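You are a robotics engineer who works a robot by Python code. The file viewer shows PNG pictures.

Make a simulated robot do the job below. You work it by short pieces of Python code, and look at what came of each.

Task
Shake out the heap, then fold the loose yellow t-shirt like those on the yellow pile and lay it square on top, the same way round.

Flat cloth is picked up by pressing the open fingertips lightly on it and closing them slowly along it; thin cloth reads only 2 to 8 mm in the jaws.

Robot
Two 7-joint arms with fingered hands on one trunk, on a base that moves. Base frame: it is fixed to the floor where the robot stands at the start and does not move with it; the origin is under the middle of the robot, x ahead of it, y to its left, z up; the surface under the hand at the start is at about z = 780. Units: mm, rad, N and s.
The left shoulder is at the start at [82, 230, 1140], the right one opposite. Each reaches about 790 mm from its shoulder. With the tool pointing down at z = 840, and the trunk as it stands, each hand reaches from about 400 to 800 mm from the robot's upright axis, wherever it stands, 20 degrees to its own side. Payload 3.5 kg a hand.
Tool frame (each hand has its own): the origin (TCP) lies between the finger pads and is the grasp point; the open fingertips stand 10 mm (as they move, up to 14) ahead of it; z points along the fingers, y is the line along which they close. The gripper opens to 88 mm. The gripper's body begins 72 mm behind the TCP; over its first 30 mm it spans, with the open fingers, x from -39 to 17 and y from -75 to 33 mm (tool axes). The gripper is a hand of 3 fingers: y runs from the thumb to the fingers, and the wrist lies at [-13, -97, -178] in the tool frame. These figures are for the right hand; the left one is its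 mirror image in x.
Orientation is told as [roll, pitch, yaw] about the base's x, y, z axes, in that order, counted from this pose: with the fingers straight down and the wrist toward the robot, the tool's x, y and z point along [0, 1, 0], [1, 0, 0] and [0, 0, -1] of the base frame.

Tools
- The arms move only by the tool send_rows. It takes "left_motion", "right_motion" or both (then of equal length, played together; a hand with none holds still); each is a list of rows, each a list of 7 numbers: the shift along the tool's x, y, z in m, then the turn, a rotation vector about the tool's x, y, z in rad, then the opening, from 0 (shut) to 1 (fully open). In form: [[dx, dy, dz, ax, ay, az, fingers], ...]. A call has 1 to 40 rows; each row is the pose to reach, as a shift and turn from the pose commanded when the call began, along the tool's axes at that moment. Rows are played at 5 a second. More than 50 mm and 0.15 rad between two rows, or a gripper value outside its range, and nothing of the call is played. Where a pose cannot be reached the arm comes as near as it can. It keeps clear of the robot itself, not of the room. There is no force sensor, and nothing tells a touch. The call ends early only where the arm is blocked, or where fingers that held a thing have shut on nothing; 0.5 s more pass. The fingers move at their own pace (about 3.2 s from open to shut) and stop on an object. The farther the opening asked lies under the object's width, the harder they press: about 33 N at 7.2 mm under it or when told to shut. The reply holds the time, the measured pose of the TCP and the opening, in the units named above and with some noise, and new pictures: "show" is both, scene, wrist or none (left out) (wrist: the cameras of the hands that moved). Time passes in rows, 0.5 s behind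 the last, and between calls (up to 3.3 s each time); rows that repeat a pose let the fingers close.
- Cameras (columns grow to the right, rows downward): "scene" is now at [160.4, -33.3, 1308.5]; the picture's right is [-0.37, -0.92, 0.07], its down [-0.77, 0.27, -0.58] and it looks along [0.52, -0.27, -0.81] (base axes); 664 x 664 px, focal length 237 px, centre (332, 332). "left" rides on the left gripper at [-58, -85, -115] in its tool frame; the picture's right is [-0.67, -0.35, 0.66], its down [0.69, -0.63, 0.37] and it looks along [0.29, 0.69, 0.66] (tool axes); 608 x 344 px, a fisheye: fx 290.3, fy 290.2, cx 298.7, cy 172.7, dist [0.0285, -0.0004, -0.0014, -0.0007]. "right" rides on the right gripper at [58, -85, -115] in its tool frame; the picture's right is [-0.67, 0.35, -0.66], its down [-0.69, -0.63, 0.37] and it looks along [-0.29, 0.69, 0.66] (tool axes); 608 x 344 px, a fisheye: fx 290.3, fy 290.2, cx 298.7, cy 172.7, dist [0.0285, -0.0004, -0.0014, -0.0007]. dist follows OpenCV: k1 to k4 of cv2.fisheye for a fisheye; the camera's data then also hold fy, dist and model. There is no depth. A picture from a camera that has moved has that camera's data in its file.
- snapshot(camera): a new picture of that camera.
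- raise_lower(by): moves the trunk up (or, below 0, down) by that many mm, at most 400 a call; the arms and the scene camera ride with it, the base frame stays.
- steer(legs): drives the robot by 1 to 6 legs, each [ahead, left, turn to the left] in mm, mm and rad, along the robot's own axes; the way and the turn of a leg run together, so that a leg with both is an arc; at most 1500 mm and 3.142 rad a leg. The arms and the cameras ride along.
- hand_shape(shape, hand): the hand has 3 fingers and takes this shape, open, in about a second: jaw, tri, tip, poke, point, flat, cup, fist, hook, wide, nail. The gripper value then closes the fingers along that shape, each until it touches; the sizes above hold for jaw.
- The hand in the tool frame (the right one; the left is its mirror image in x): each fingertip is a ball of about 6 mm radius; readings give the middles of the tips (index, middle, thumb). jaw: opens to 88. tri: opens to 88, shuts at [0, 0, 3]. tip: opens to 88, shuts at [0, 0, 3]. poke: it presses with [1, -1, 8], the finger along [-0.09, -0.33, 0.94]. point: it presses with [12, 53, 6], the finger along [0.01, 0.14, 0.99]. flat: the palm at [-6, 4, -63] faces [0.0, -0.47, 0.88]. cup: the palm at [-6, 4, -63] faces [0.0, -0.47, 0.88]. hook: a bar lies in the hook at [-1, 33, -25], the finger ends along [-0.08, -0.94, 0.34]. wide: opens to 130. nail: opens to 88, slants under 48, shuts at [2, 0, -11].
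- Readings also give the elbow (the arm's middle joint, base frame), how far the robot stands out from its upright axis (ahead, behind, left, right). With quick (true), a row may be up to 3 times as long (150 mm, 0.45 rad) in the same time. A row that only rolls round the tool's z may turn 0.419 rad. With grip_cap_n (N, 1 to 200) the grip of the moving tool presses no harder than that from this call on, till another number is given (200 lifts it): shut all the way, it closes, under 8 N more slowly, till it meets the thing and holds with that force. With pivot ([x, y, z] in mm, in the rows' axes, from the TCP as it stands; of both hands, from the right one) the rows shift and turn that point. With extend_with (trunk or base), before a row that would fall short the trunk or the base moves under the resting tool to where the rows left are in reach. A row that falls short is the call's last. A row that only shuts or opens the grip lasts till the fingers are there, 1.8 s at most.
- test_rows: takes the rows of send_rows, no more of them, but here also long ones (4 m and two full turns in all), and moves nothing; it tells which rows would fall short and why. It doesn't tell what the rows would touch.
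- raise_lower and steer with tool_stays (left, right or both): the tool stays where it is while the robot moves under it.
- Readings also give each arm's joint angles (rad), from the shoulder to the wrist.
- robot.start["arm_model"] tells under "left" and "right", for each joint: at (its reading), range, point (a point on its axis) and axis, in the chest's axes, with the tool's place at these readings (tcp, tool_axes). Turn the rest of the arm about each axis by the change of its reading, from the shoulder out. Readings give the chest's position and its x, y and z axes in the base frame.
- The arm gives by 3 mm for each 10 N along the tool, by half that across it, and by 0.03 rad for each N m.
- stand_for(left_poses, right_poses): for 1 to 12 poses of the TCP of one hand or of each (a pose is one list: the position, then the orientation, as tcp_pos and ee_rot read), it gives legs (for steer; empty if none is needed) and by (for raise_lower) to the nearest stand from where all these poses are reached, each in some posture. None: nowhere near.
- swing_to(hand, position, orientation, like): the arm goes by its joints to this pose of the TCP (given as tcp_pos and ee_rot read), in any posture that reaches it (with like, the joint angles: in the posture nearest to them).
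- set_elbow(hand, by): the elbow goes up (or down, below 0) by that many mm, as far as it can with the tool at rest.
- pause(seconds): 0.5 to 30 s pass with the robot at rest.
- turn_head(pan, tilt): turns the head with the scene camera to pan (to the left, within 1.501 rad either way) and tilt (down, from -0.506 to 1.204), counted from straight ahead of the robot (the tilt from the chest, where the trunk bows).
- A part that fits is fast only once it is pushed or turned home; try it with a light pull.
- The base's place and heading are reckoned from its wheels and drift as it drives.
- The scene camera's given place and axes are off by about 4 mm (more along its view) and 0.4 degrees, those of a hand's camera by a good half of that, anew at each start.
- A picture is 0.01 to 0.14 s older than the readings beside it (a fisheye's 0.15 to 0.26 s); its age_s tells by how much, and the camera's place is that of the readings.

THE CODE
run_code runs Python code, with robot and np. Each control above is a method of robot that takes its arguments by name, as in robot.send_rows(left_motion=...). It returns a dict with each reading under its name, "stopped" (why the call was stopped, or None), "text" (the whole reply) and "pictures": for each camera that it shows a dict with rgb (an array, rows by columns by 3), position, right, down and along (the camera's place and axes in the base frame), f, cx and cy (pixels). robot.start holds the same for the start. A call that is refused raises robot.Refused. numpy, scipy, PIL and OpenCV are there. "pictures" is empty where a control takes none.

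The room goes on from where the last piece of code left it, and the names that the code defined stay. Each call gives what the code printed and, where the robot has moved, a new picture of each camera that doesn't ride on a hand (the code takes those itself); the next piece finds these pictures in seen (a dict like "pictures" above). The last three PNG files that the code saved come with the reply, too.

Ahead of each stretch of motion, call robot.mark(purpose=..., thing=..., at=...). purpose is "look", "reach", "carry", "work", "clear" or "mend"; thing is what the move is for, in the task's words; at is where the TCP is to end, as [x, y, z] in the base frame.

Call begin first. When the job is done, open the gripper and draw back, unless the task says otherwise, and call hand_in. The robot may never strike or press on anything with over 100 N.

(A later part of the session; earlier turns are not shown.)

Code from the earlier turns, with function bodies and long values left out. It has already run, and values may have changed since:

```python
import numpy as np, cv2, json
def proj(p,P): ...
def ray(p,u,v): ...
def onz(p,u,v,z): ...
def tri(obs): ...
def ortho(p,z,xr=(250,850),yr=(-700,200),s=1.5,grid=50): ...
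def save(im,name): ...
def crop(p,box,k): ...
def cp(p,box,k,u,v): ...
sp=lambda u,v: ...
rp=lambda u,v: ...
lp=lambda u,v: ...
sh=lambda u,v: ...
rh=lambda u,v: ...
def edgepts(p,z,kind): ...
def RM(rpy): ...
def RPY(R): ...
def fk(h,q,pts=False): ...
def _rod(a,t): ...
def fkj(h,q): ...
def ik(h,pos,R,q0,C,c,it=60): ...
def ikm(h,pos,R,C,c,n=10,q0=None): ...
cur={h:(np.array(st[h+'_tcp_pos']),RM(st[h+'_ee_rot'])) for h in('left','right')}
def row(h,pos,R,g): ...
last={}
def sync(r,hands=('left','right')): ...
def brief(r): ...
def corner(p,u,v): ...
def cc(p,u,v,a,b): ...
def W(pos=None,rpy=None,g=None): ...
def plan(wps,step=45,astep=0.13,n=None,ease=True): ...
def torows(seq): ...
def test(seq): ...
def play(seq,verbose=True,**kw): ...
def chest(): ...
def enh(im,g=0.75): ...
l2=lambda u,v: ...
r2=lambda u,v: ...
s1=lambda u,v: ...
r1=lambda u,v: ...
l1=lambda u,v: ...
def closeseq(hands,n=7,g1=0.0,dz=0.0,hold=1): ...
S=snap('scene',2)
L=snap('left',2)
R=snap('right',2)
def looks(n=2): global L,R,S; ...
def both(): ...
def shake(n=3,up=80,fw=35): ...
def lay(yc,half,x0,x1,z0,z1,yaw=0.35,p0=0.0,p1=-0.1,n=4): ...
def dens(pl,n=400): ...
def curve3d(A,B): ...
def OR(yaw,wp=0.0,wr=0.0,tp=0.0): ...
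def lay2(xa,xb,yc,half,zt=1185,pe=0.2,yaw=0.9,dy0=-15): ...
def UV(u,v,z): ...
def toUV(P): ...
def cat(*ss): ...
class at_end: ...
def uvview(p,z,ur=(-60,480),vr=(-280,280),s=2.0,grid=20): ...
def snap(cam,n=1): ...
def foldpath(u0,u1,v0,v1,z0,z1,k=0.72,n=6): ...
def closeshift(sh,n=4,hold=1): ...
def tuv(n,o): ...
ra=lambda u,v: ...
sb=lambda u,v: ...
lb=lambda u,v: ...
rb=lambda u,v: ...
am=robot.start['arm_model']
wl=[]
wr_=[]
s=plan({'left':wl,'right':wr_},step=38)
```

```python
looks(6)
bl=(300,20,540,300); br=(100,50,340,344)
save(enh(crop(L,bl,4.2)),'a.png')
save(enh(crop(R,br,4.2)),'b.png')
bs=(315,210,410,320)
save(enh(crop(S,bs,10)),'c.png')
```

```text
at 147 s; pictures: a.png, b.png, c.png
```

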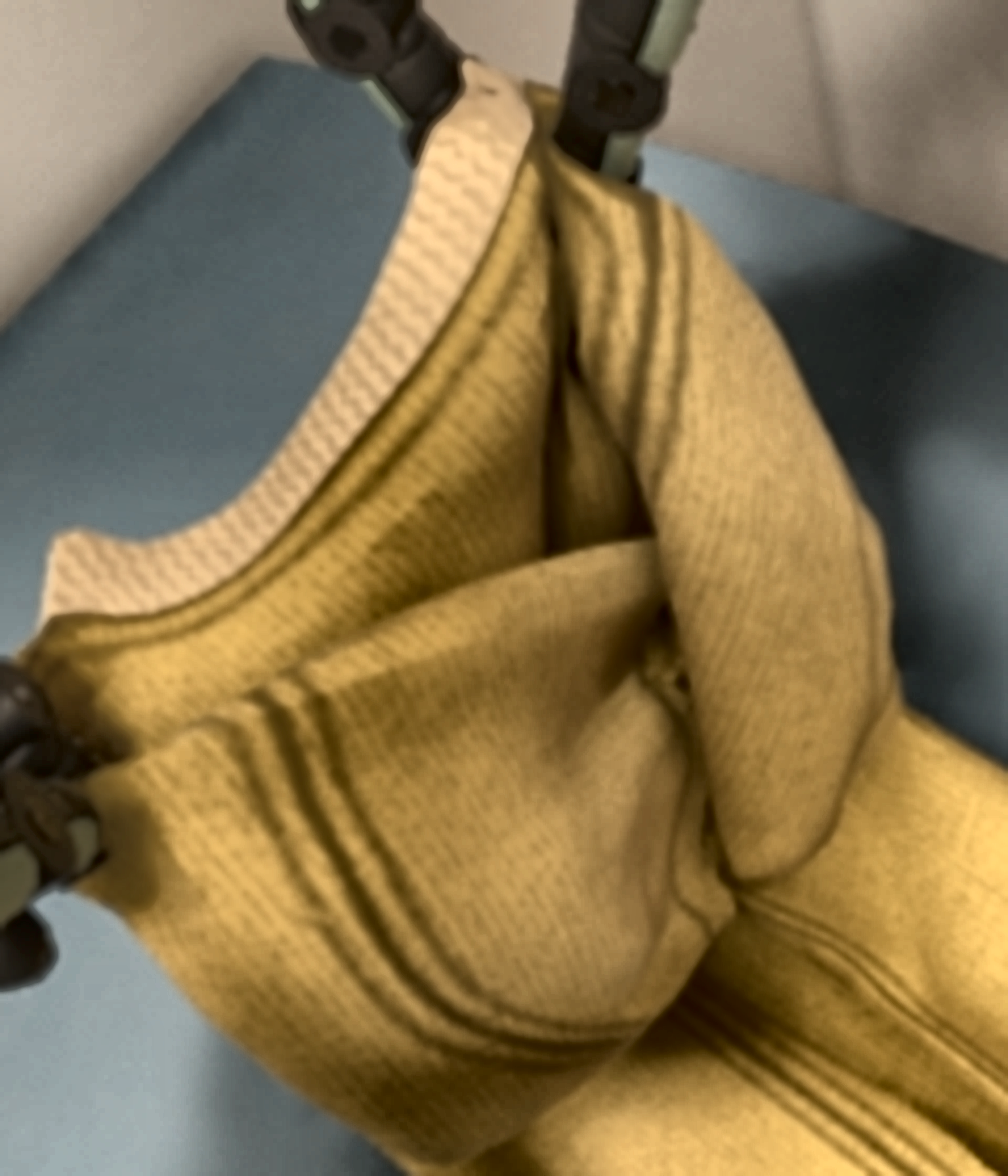

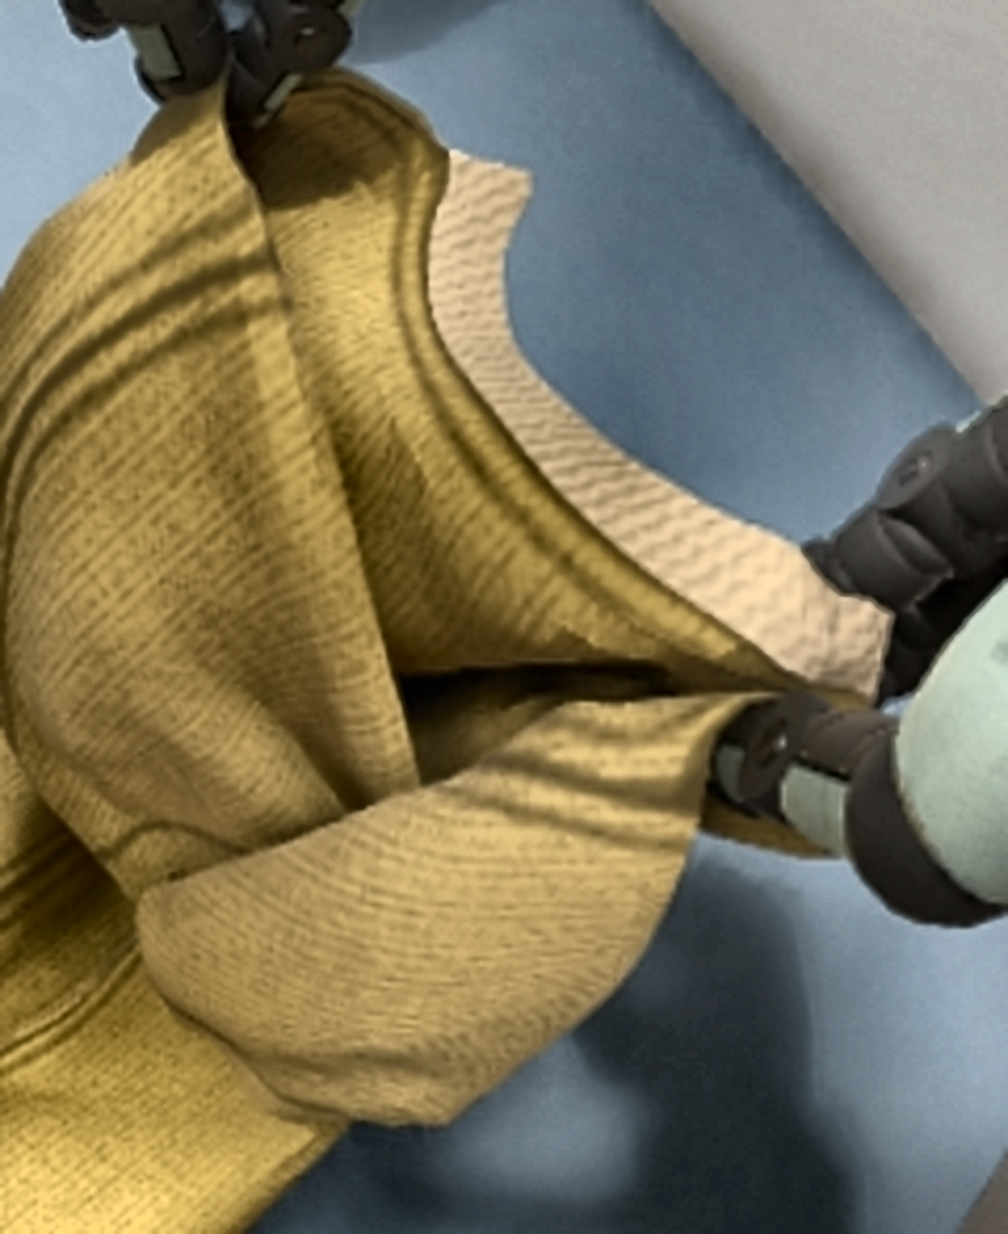

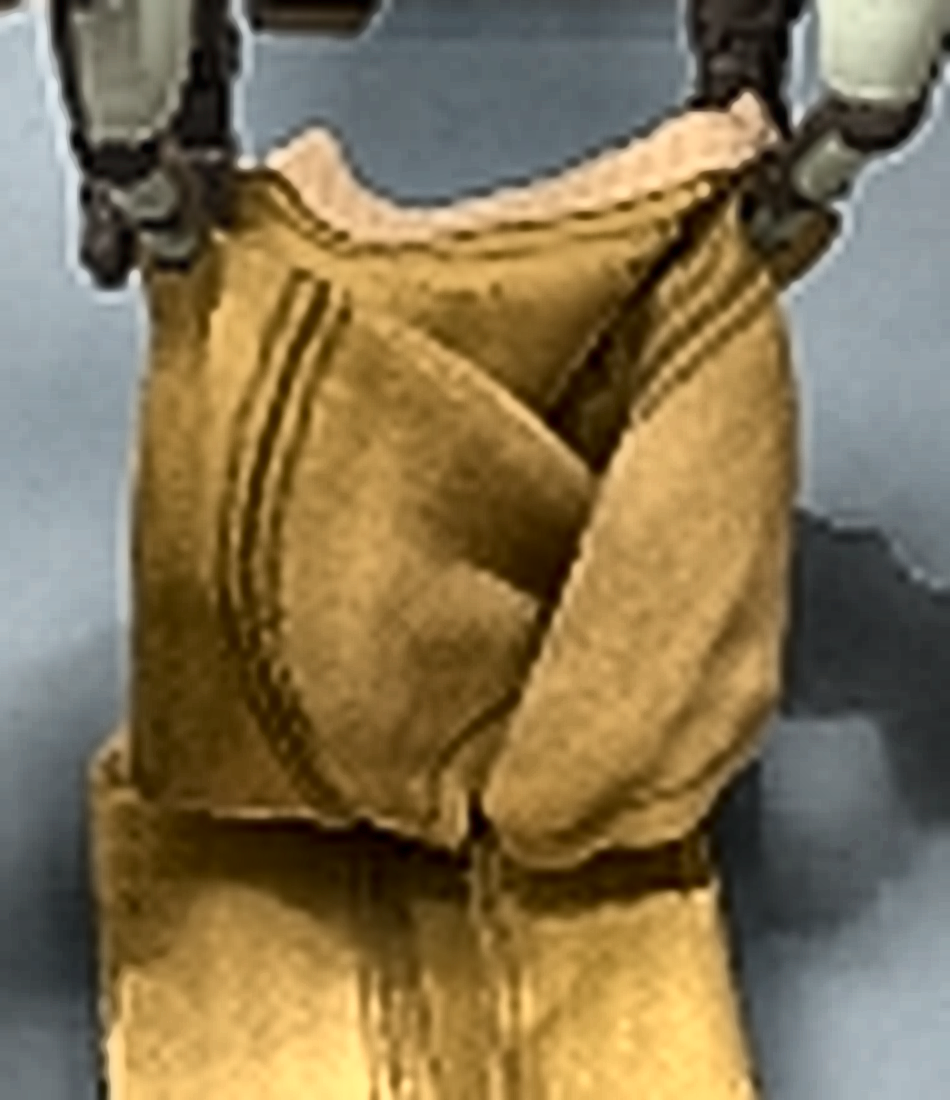

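```python
tuv('r sleeve tip',[cp(L,bl,4.2,745,880),cp(R,br,4.2,142,915),cp(S,bs,10,490,810)])
tuv('l collar tip',[cp(L,bl,4.2,58,535),cp(R,br,4.2,530,175),cp(S,bs,10,320,130)])
tuv('r collar tip',[cp(L,bl,4.2,468,62),cp(R,br,4.2,890,615),cp(S,bs,10,750,95)])
tuv('l seam top',[cp(L,bl,4.2,255,700),cp(R,br,4.2,268,262),cp(S,bs,10,318,280)])
tuv('l sleeve hem',[cp(L,bl,4.2,672,870),cp(R,br,4.2,135,828),cp(S,bs,10,440,770)])
for (u,z,wp) in [(350,915,-0.35),(350,850,-0.5),(330,850,-0.4)]:
    s=plan({'left':[W(UV(u,64,z),OR(-0.25,wp,-0.13),0)],'right':[W(UV(u,-62,z),OR(0.25,wp,0.13),0)]})
    print(u,z,wp,test(s))
save(enh(uvview(S,790,(-60,300),(-140,140),3)),'a.png')
```

```text
r sleeve tip [145.94 -16.47] 833 [array([ 1.9, -0.1]), array([ 1.1, -1.3]), array([-0.3,  0.1])]
l collar tip [227.62  27.41] 967 [array([-1. , -0.7]), array([-0.4,  0.1]), array([0.1, 0.3])]
r collar tip [197.6  -57.58] 993 [array([-1.5, -2.1]), array([-0.6,  0.5]), array([-0.2,  0.6])]
l seam top [179.26  30.39] 966 [array([-1.5, -0.3]), array([-0.4, -0.5]), array([0.3, 0.3])]
l sleeve hem [155.29  -4.66] 841 [array([2.2, 4.6]), array([3.4, 0. ]), array([ 0. , -0.7])]
TEST 5 rows: every row is in reach
left fingertips at the last pose, as now bent (base frame): [[668.0, -445.0, 916.0], [652.0, -426.0, 917.0], [659.0, -439.0, 918.0]]
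right fingertips at the last pose, as now bent (base frame): [[663.0, -555.0, 915.0], [665.0, -566.0, 915.0], [653.0, -562.0, 913.0]]
350 915 -0.35 True
TEST 6 rows: every row is in reach
left fingertips at the last pose, as now bent (base frame): [[669.0, -444.0, 853.0], [651.0, -426.0, 851.0], [659.0, -439.0, 853.0]]
right fingertips at the last pose, as now bent (base frame): [[663.0, -555.0, 852.0], [665.0, -566.0, 851.0], [654.0, -562.0, 848.0]]
350 850 -0.5 True
TEST 5 rows: every row is in reach
left fingertips at the last pose, as now bent (base frame): [[649.0, -444.0, 851.0], [632.0, -426.0, 852.0], [639.0, -439.0, 853.0]]
right fingertips at the last pose, as now bent (base frame): [[643.0, -555.0, 851.0], [645.0, -566.0, 850.0], [633.0, -562.0, 848.0]]
330 850 -0.4 True
at 150 s; pictures: scene, a.png
```

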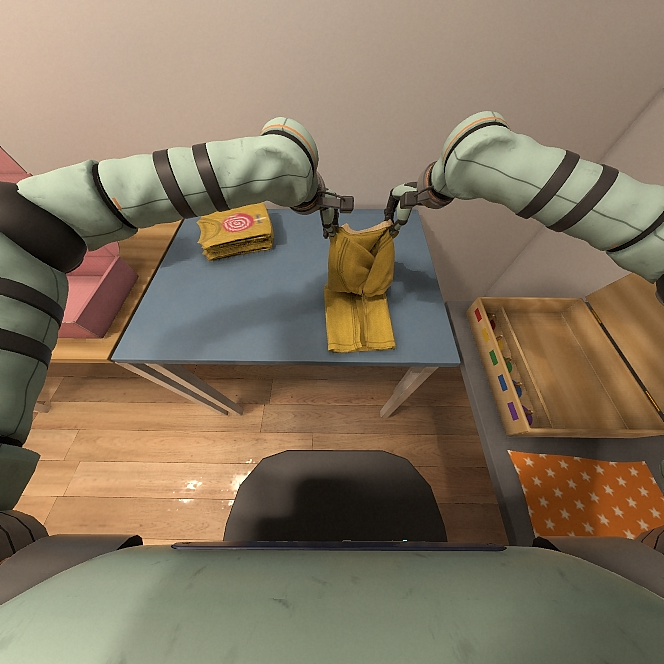

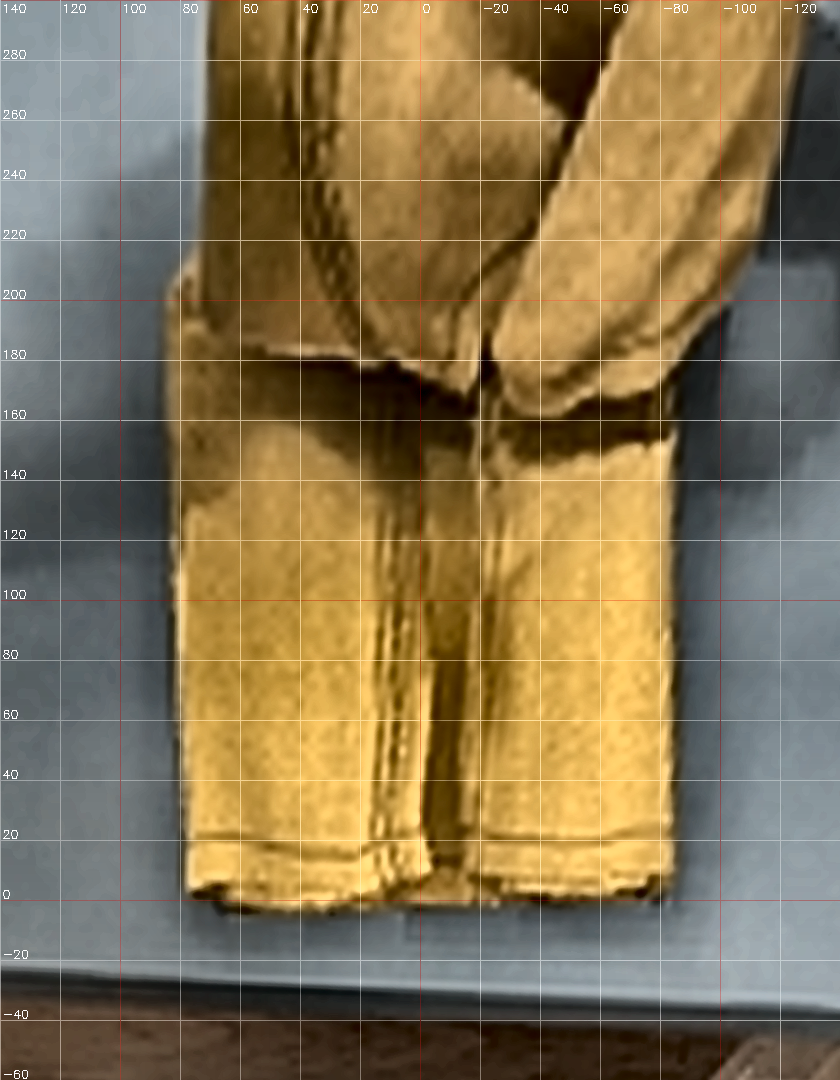

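```python
robot.mark(purpose='mend',thing='yellow t-shirt',at=UV(360,76,865).tolist())
pts=[(255,968,-0.12,72),(320,940,-0.3,76),(362,900,-0.45,76),(368,862,-0.55,76)]
wl=[W(UV(u-4,v,z-4),OR(-0.25,wp,-0.13),0) for u,z,wp,v in pts]
wr_=[W(UV(u,-62,z),OR(0.25,wp,0.13),0) for u,z,wp,v in pts]
s=plan({'left':wl,'right':wr_},step=38)
if test(s):
    play(s)
    looks(4)
    save(enh(uvview(S,800,(-40,440),(-160,160),2.4)),'a.png')
    save(np.vstack([enh(crop(L,(150,0,608,344),2)),enh(crop(R,(0,0,458,344),2))]),'b.png')
```

```text
TEST 7 rows: every row is in reach
left fingertips at the last pose, as now bent (base frame): [[683.0, -433.0, 861.0], [666.0, -414.0, 859.0], [673.0, -427.0, 862.0]]
right fingertips at the last pose, as now bent (base frame): [[681.0, -556.0, 864.0], [683.0, -566.0, 864.0], [672.0, -563.0, 860.0]]
t 152.8 stopped None
left [672.5, -423.5, 859.5] [0.005, -0.562, -0.234] gap 0.0 elbow [285.0, -189.0, 1025.0] q [ 1.41  0.37 -1.22  0.85  0.28 -0.67  1.54]
right [674.2, -562.6, 861.9] [-0.005, -0.562, 0.197] gap 3.0 elbow [240.0, -729.0, 999.0] q [ 1.24  0.52 -0.91  0.94  0.41 -0.5   1.02]
left err [0.34 0.26 1.5 ]
right err [ 0.11 -0.8  -0.1 ]
at 153 s; pictures: scene, a.png, b.png
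```

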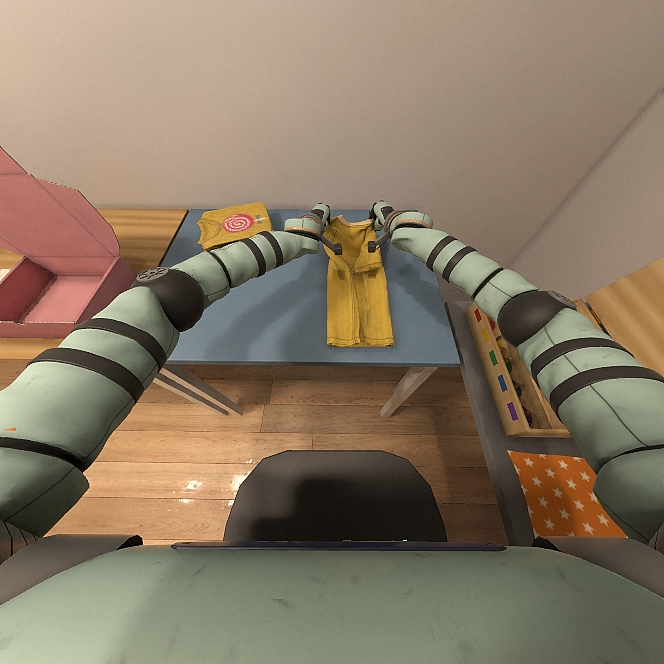

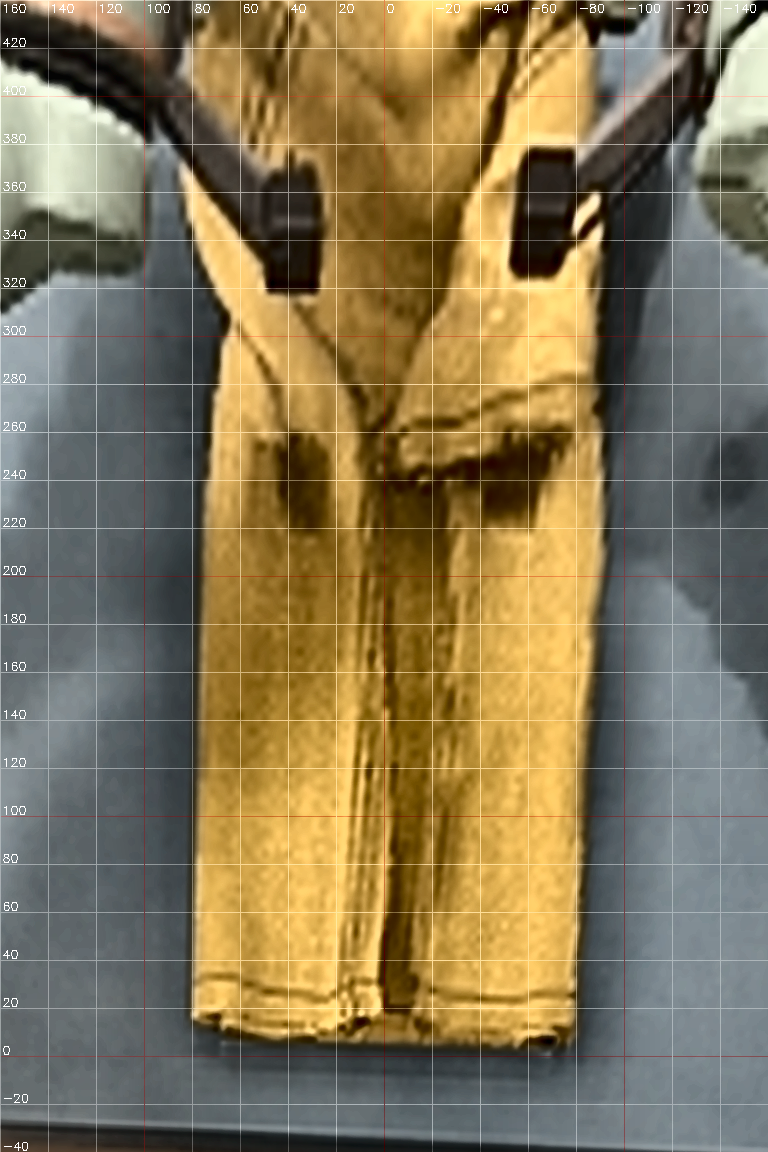

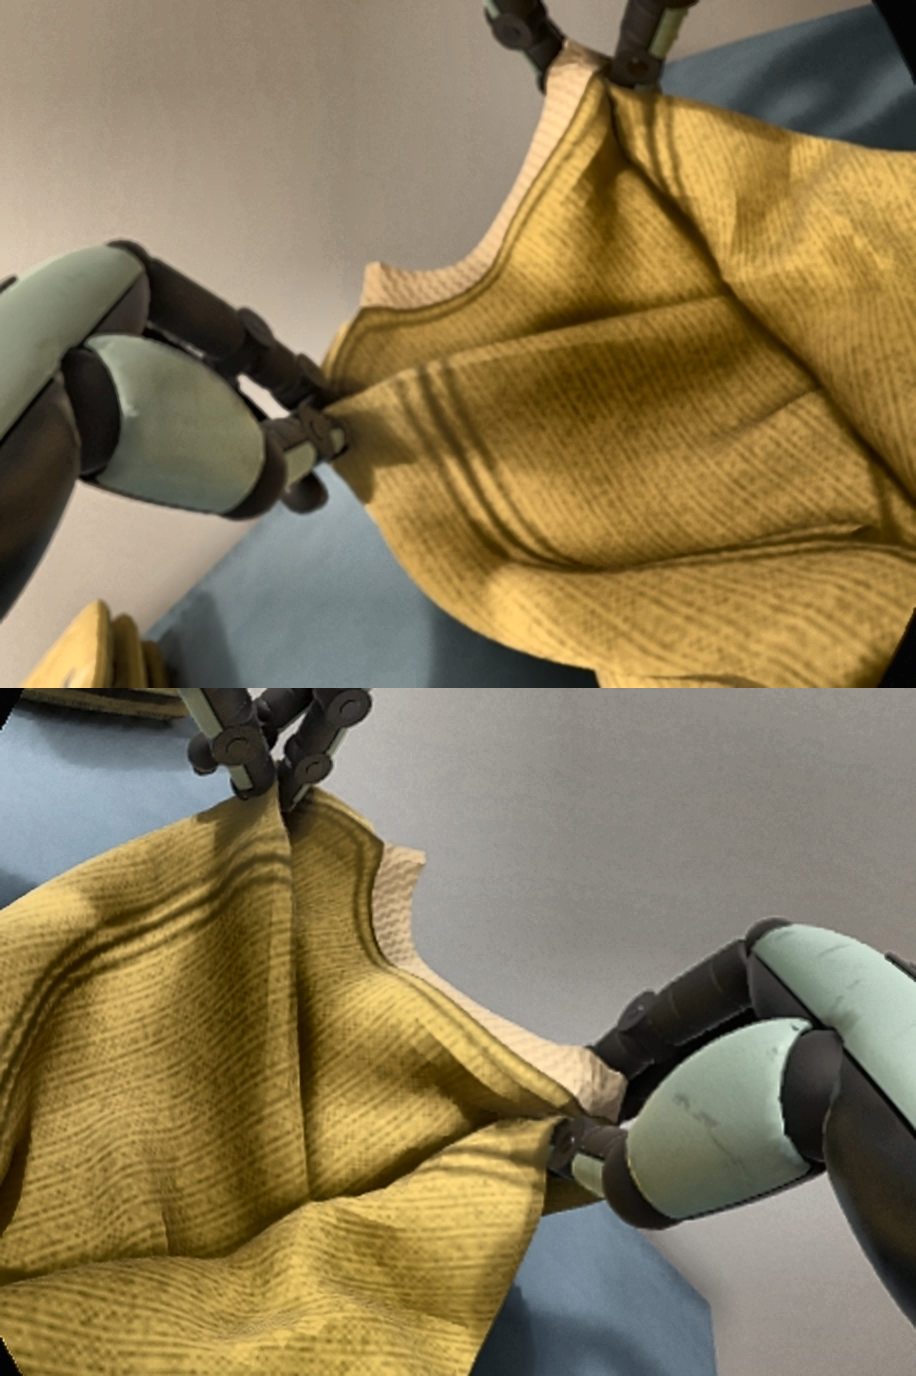

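```python
robot.mark(purpose='work',thing='yellow t-shirt',at=UV(55,76,838).tolist())
pts=[(300,850),(210,843),(130,848),(55,838)]
wl=[W(UV(u,76,z-2),OR(-0.25,-0.5,-0.13),0) for u,z in pts]
wr_=[W(UV(u,-62,z),OR(0.25,-0.5,0.13),0) for u,z in pts]
s=plan({'left':wl,'right':wr_},step=36)
if test(s):
    play(s)
    looks(4)
    save(enh(uvview(S,805,(-60,260),(-140,140),3.2)),'a.png')
    save(np.vstack([enh(crop(L,(150,0,560,344),2.2)),enh(crop(R,(48,0,458,344),2.2))]),'b.png')
```

```text
TEST 9 rows: every row is in reach
left fingertips at the last pose, as now bent (base frame): [[375.0, -428.0, 838.0], [356.0, -409.0, 836.0], [365.0, -422.0, 839.0]]
right fingertips at the last pose, as now bent (base frame): [[368.0, -551.0, 839.0], [370.0, -562.0, 839.0], [359.0, -558.0, 836.0]]
t 155.8 stopped None
left [362.1, -418.6, 836.5] [-0.005, -0.517, -0.23] gap 0.0 elbow [200.0, -80.0, 913.0] q [ 0.88  0.58 -1.2   2.18  0.28 -1.83  1.93]
right [360.2, -557.8, 838.5] [0.009, -0.517, 0.201] gap 3.0 elbow [59.0, -857.0, 904.0] q [ 0.48  0.83 -0.78  2.33  0.19 -1.32  1.46]
left err [-1.09  0.52  0.5 ]
right err [-0.92 -0.69  0.5 ]
at 156 s; pictures: scene, a.png, b.png
```

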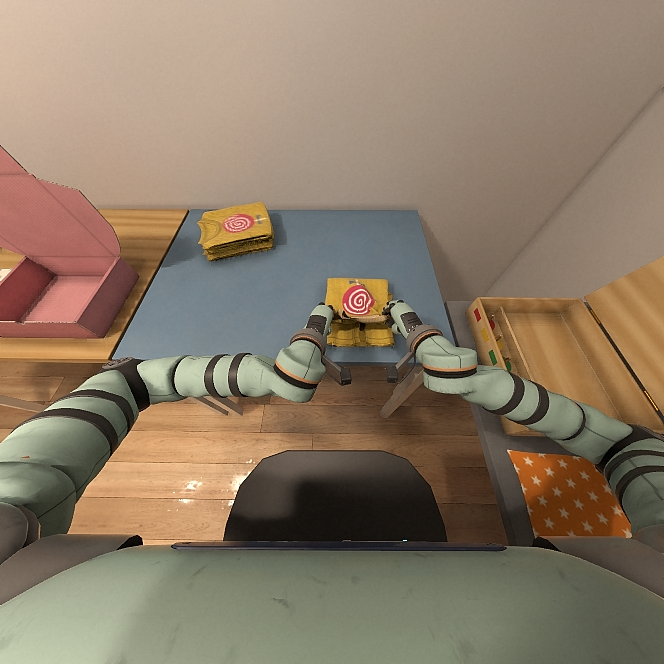

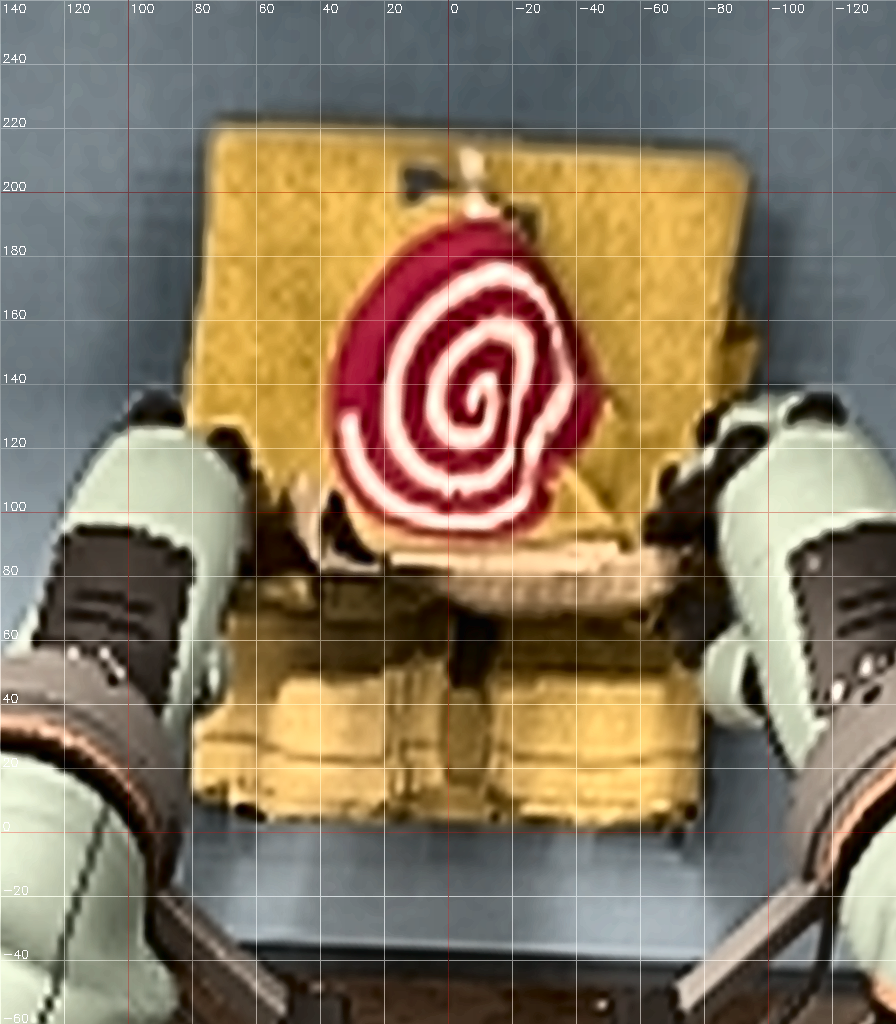

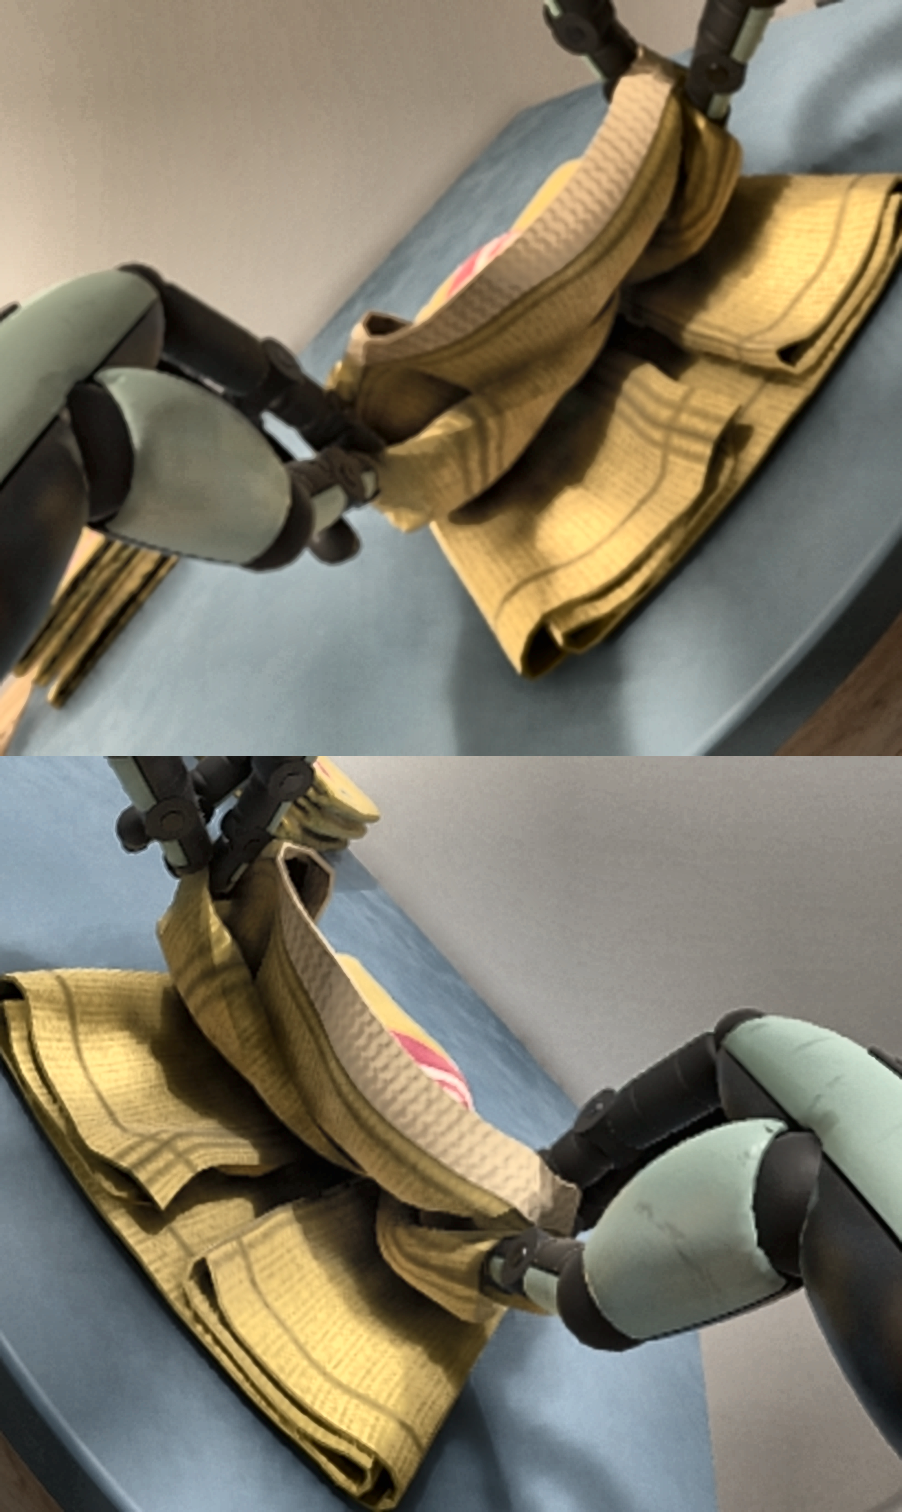

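```python
robot.mark(purpose='work',thing='yellow t-shirt',at=UV(26,76,809).tolist())
s=plan({'left':[W(UV(34,77,824),OR(-0.25,-0.55,-0.13),0),W(UV(24,77,809),OR(-0.25,-0.6,-0.13),0)],
        'right':[W(UV(30,-62,826),OR(0.25,-0.55,0.13),0),W(UV(18,-62,810),OR(0.25,-0.6,0.13),0)]},step=20)
if test(s):
    play(s)
    looks(4)
    save(enh(uvview(S,805,(-60,260),(-140,140),3.2)),'a.png')
    save(np.vstack([enh(crop(L,(150,0,560,344),2.2)),enh(crop(R,(48,0,458,344),2.2))]),'b.png')
```

```text
TEST 3 rows: every row is in reach
left fingertips at the last pose, as now bent (base frame): [[344.0, -426.0, 813.0], [325.0, -408.0, 808.0], [334.0, -420.0, 812.0]]
right fingertips at the last pose, as now bent (base frame): [[331.0, -550.0, 812.0], [333.0, -561.0, 812.0], [322.0, -557.0, 807.0]]
t 157.1 stopped None
left [331.3, -417.7, 809.1] [0.017, -0.613, -0.236] gap 0.0 elbow [175.0, -79.0, 890.0] q [ 0.79  0.55 -1.33  2.17  0.03 -1.84  2.  ]
right [322.5, -556.3, 810.7] [-0.018, -0.613, 0.201] gap 3.0 elbow [8.0, -854.0, 884.0] q [ 0.3   0.81 -0.86  2.35 -0.18 -1.22  1.52]
left err [-0.91 -0.04  0.1 ]
right err [-1.63  0.25  0.7 ]
at 157 s; pictures: scene, a.png, b.png
```

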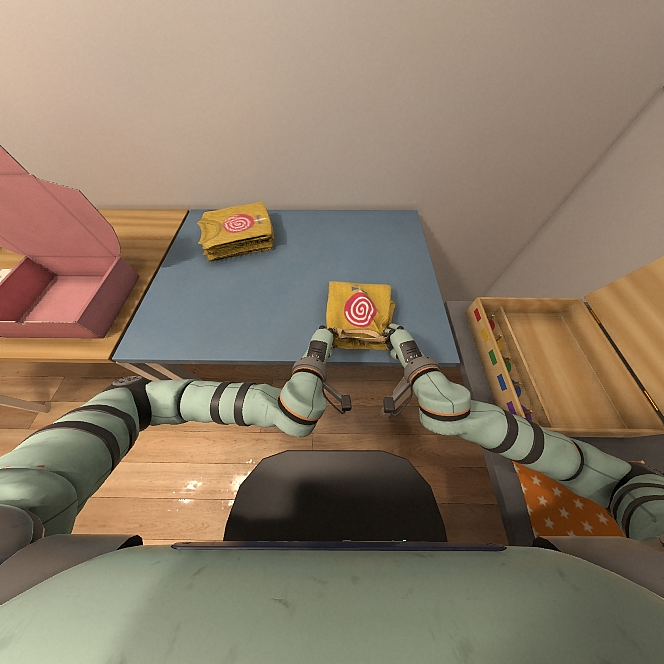

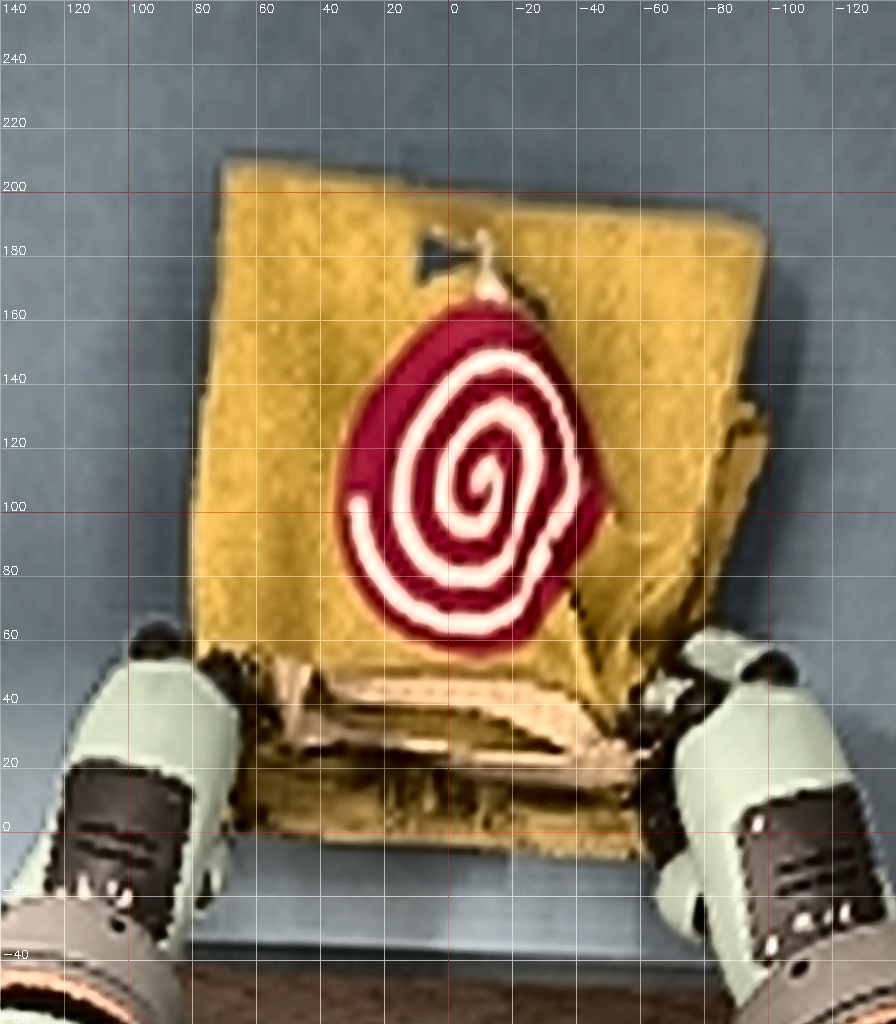

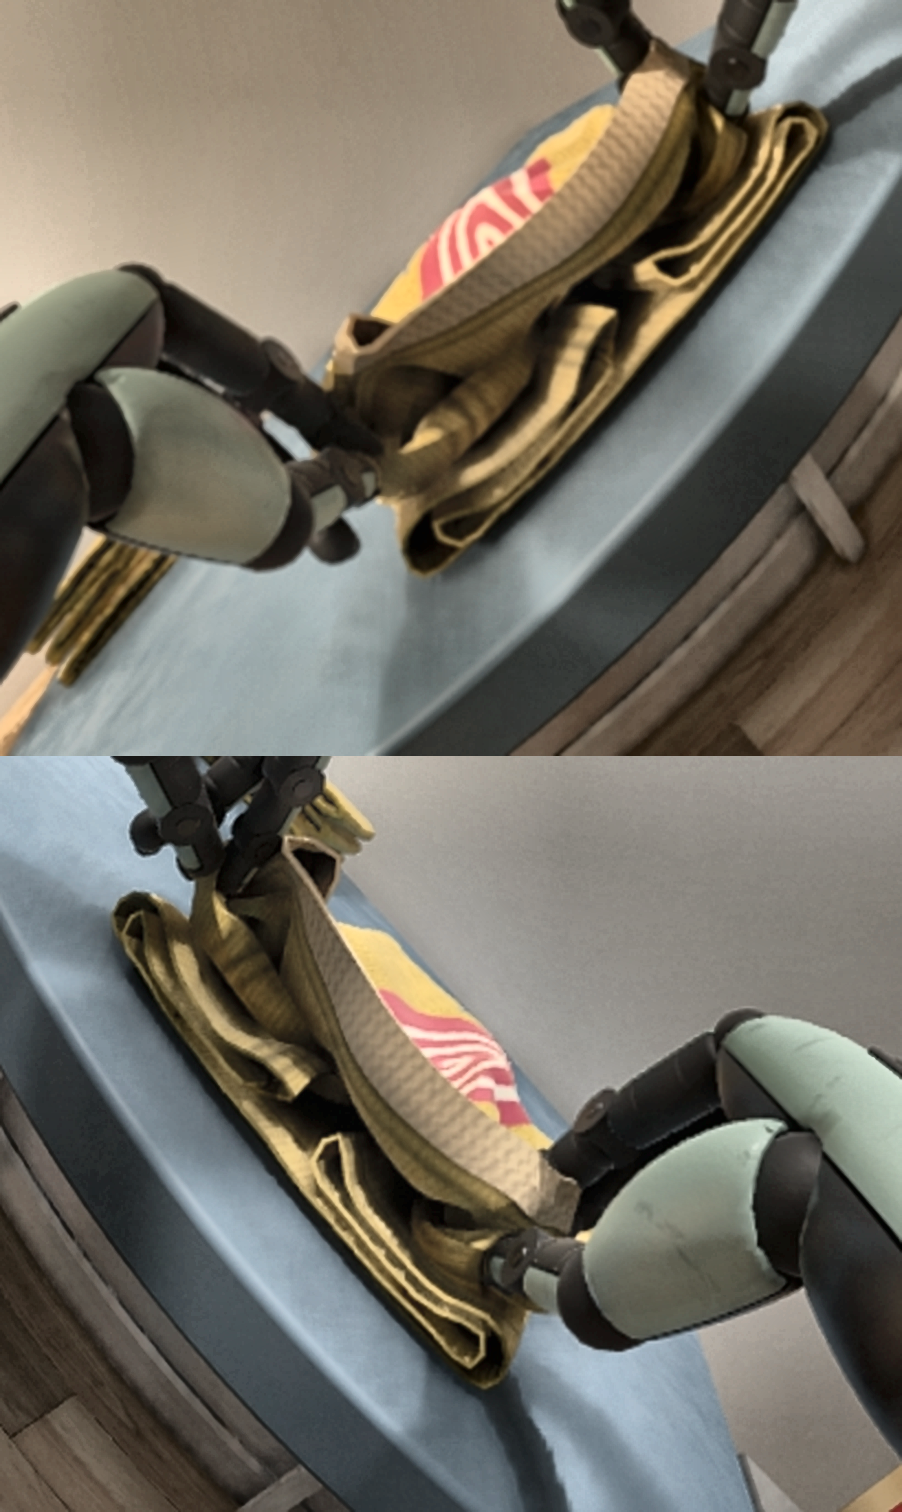

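```python
bl=(310,30,450,170); br=(180,80,320,220); bs=(320,270,405,360)
save(enh(crop(L,bl,7)),'a.png'); save(enh(crop(R,br,7)),'b.png'); save(enh(crop(S,bs,11)),'c.png')
```

```text
at 157 s; pictures: a.png, b.png, c.png
```

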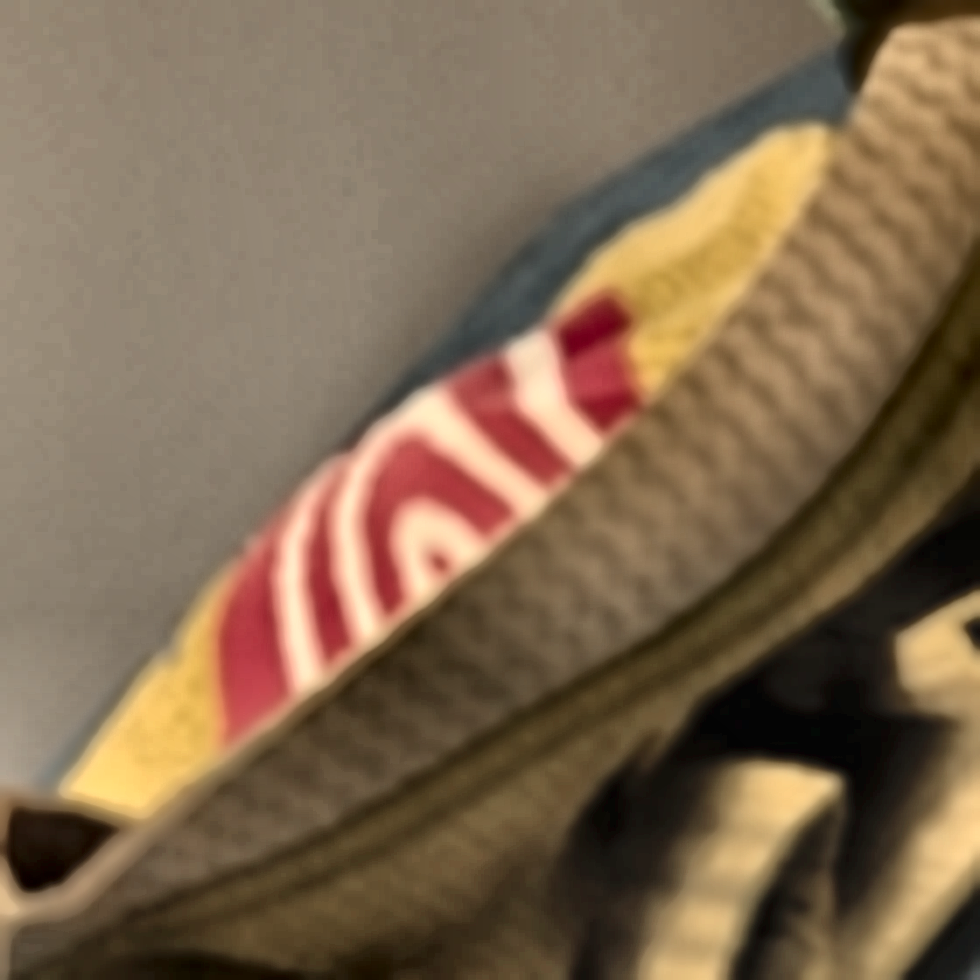

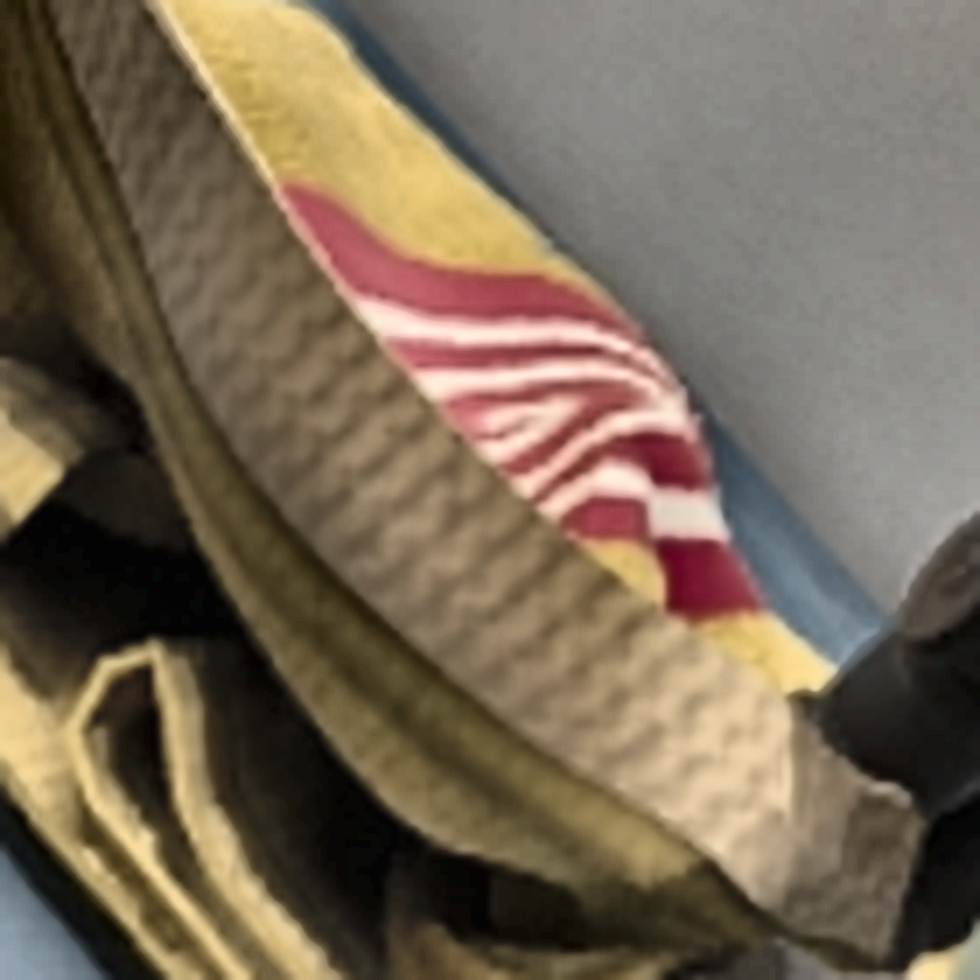

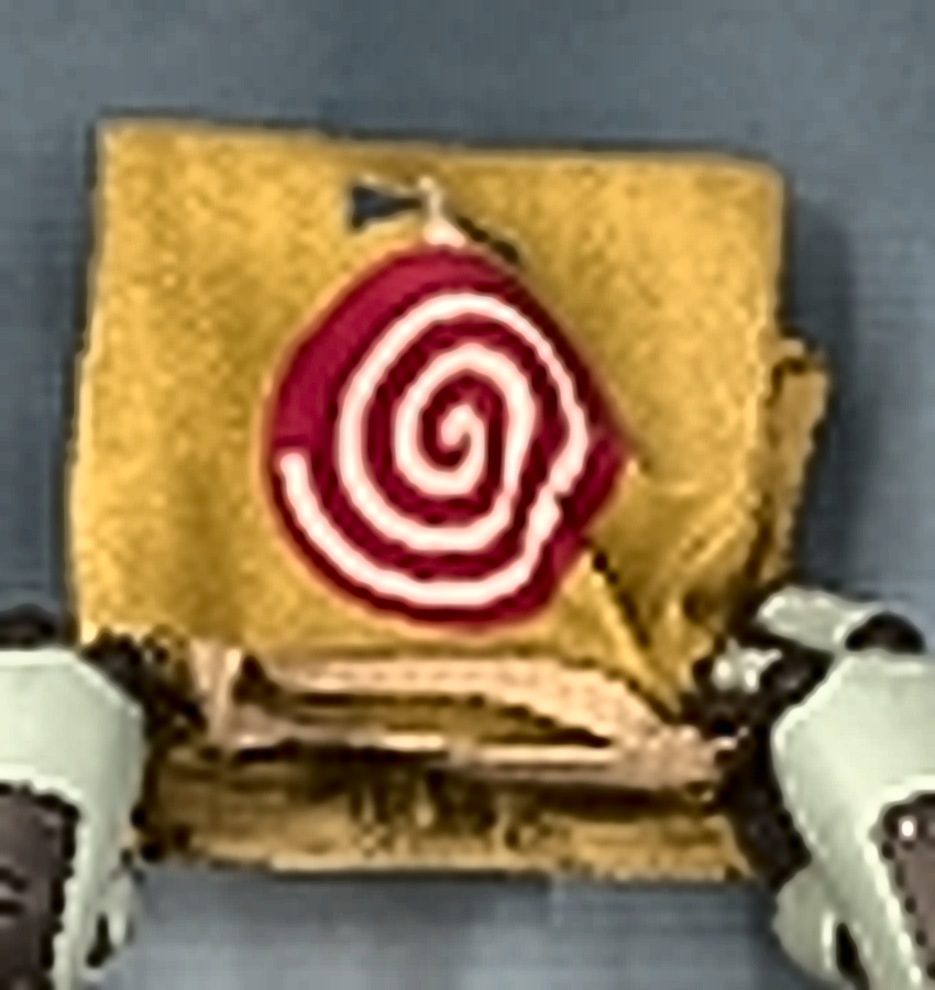

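```python
tuv('spiral top',[cp(L,bl,7,430,515),cp(R,br,7,565,405),cp(S,bs,11,463,412)])
tuv('ring2 top',[cp(L,bl,7,410,420),cp(R,br,7,670,405),cp(S,bs,11,485,358)])
tuv('ring3 right',[cp(L,bl,7,535,360),cp(R,br,7,700,515),cp(S,bs,11,578,440)])
tuv('red right',[cp(L,bl,7,615,295),cp(R,br,7,765,610),cp(S,bs,11,632,455)])
tuv('fold L',[cp(R,br,7,320,15),cp(S,bs,11,105,125)])
tuv('fold R',[cp(L,bl,7,805,125),cp(S,bs,11,780,170)])
b2=(150,0,560,344); b3=(48,0,458,344)
tuv('hem L',[cp(L,b2,2.2,418,572),cp(R,b3,2.2,115,905-756)])
tuv('hem R',[cp(L,b2,2.2,828,125),cp(R,b3,2.2,490,1385-756)])
tuv('collar L',[cp(L,b2,2.2,340,340),cp(R,b3,2.2,285,840-756)])
tuv('collar R',[cp(L,b2,2.2,660,42),cp(R,b3,2.2,578,1185-756)])
```

```text
spiral top [105.14 -11.59] 817 [array([-3.9,  1.4]), array([0.5, 2.3]), array([0.5, 0.4])]
ring2 top [113.76 -18.84] 825 [array([-5.3,  2.9]), array([0.1, 1.8]), array([1.4, 0.6])]
ring3 right [ 93.5  -32.55] 822 [array([-2.1, -1.1]), array([1.2, 3.3]), array([-0.8,  0.3])]
red right [ 90.47 -44.48] 821 [array([-1.6, -1.6]), array([0.5, 3. ]), array([-0.9,  0.1])]
fold L [195.16  71.36] 818 [array([2., 1.]), array([-0.8,  0.5])]
fold R [ 178.61 -111.57] 804 [array([-11.1,   7.4]), array([5. , 2.7])]
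hem L [10.09 77.8 ] 790 [array([-0.4, -0.4]), array([-0.4,  0.3])]
hem R [  5.28 -78.64] 784 [array([-1.8, -1.5]), array([-1.8,  1.7])]
collar L [ 9.34 49.94] 837 [array([2.9, 2.4]), array([ 2.4, -2.4])]
collar R [ 10.79 -55.79] 831 [array([-2.1, -2. ]), array([-2.3,  2. ])]
at 157 s; pictures: none, as the robot has not moved
```

```python
C0,c0=chest(); print(C0,c0)
print(ikm('right',*cur['right'],C0,c0))
print(last['text'][-700:])
```

```text
[[ 0.98  0.05  0.19]
 [-0.05  1.   -0.01]
 [-0.19  0.    0.98]] [ -73.2 -412.9 1112. ]
[(array([-0.1 ,  0.18, -0.36,  2.31,  0.07, -0.86,  0.44]), array([[ -45.32, -585.91, 1106.17],
       [ -50.54, -653.04, 1106.67],
       [ -76.16, -667.92, 1021.32],
       [-109.63, -694.82,  812.94],
       [ -19.36, -663.94,  822.77],
       [ 148.06, -602.33,  900.02],
       [ 199.48, -592.56,  883.13]])), (array([-0.22, -0.28, -0.16,  2.3 ,  0.43, -0.88, -0.3 ]), array([[ -45.32, -585.91, 1106.17],
       [ -52.82, -652.82, 1107.47],
       [ -83.31, -625.65, 1026.88],
       [-127.22, -561.3 ,  828.88],
       [ -31.81, -569.46,  834.17],
       [ 148.  , -602.42,  900.33],
       [ 199.43, -592.69,  883.47]])), (array([ 0.28,  0.78, -0.82,  2.33,  2.31,  1.18, -2.32]), array([[ -45.32, -585.91, 1106.17],
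       [ -43.14, -653.21, 1105.95],
       [ -35.93, -716.45, 1041.83],
       [   1.47, -848.46,  879.22],
       [  58.98, -772.32,  869.58],
       [ 147.98, -602.21,  900.14],
       [ 199.41, -592.57,  883.19]])), (array([-0.05,  0.3 , -0.42,  2.31, -0.01, -0.89,  0.63]), array([[ -45.32, -585.91, 1106.17],
       [ -49.71, -653.1 , 1106.45],
       [ -71.68, -678.31, 1022.53],
       [ -97.29, -727.7 ,  817.17],
       [ -10.72, -687.33,  825.82],
       [ 147.74, -602.77,  900.19],
       [ 199.14, -592.97,  883.27]])), (array([ 0.44,  0.9 , -1.  ,  2.34,  2.24,  1.31, -2.17]), array([[ -45.32, -585.91, 1106.17],
       [ -39.98, -653.04, 1106.46],
       [ -21.33, -722.66, 1051.99],
       [  40.72, -868.62,  910.16],
       [  86.58, -786.5 ,  891.42],
       [ 147.98, -602.26,  900.41],
       [ 199.45, -592.72,  883.53]]))]
2.5, -556.3, 810.7]
right_ee_rot: [-0.018, -0.613, 0.201]
right_finger_gap: 3.0
right_shape: jaw
right_fingertips: [[4.6, 8.6, 3.0], [-5.9, 8.7, 2.5], [0.4, -2.8, 0.7]]
right_joint angles: [0.305, 0.806, -0.857, 2.346, -0.182, -1.223, 1.517]
right_elbow: [8.0, -854.0, 884.0]
left joints allow a turn about the tool's z of: [2.793, -1.047]
right joints allow a turn about the tool's z of: [1.222, -2.269]
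trunk travel left (down, up): [-191.0, 264.0]
robot x, y, heading: [-103.7, -412.3, -0.048]
stands out: [460.0, 260.0, 400.0, 510.0]
chest position: [-73.2, -412.9, 1112.0]
chest axes: [[0.9814, -0.0489, -0.1855], [0.0498, 0.9988, 0.0004], [0.1853, -0.0097, 0.9826]]
head pan, tilt: [0.0, 0.848]
at 157 s; pictures: none, as the robot has not moved
```

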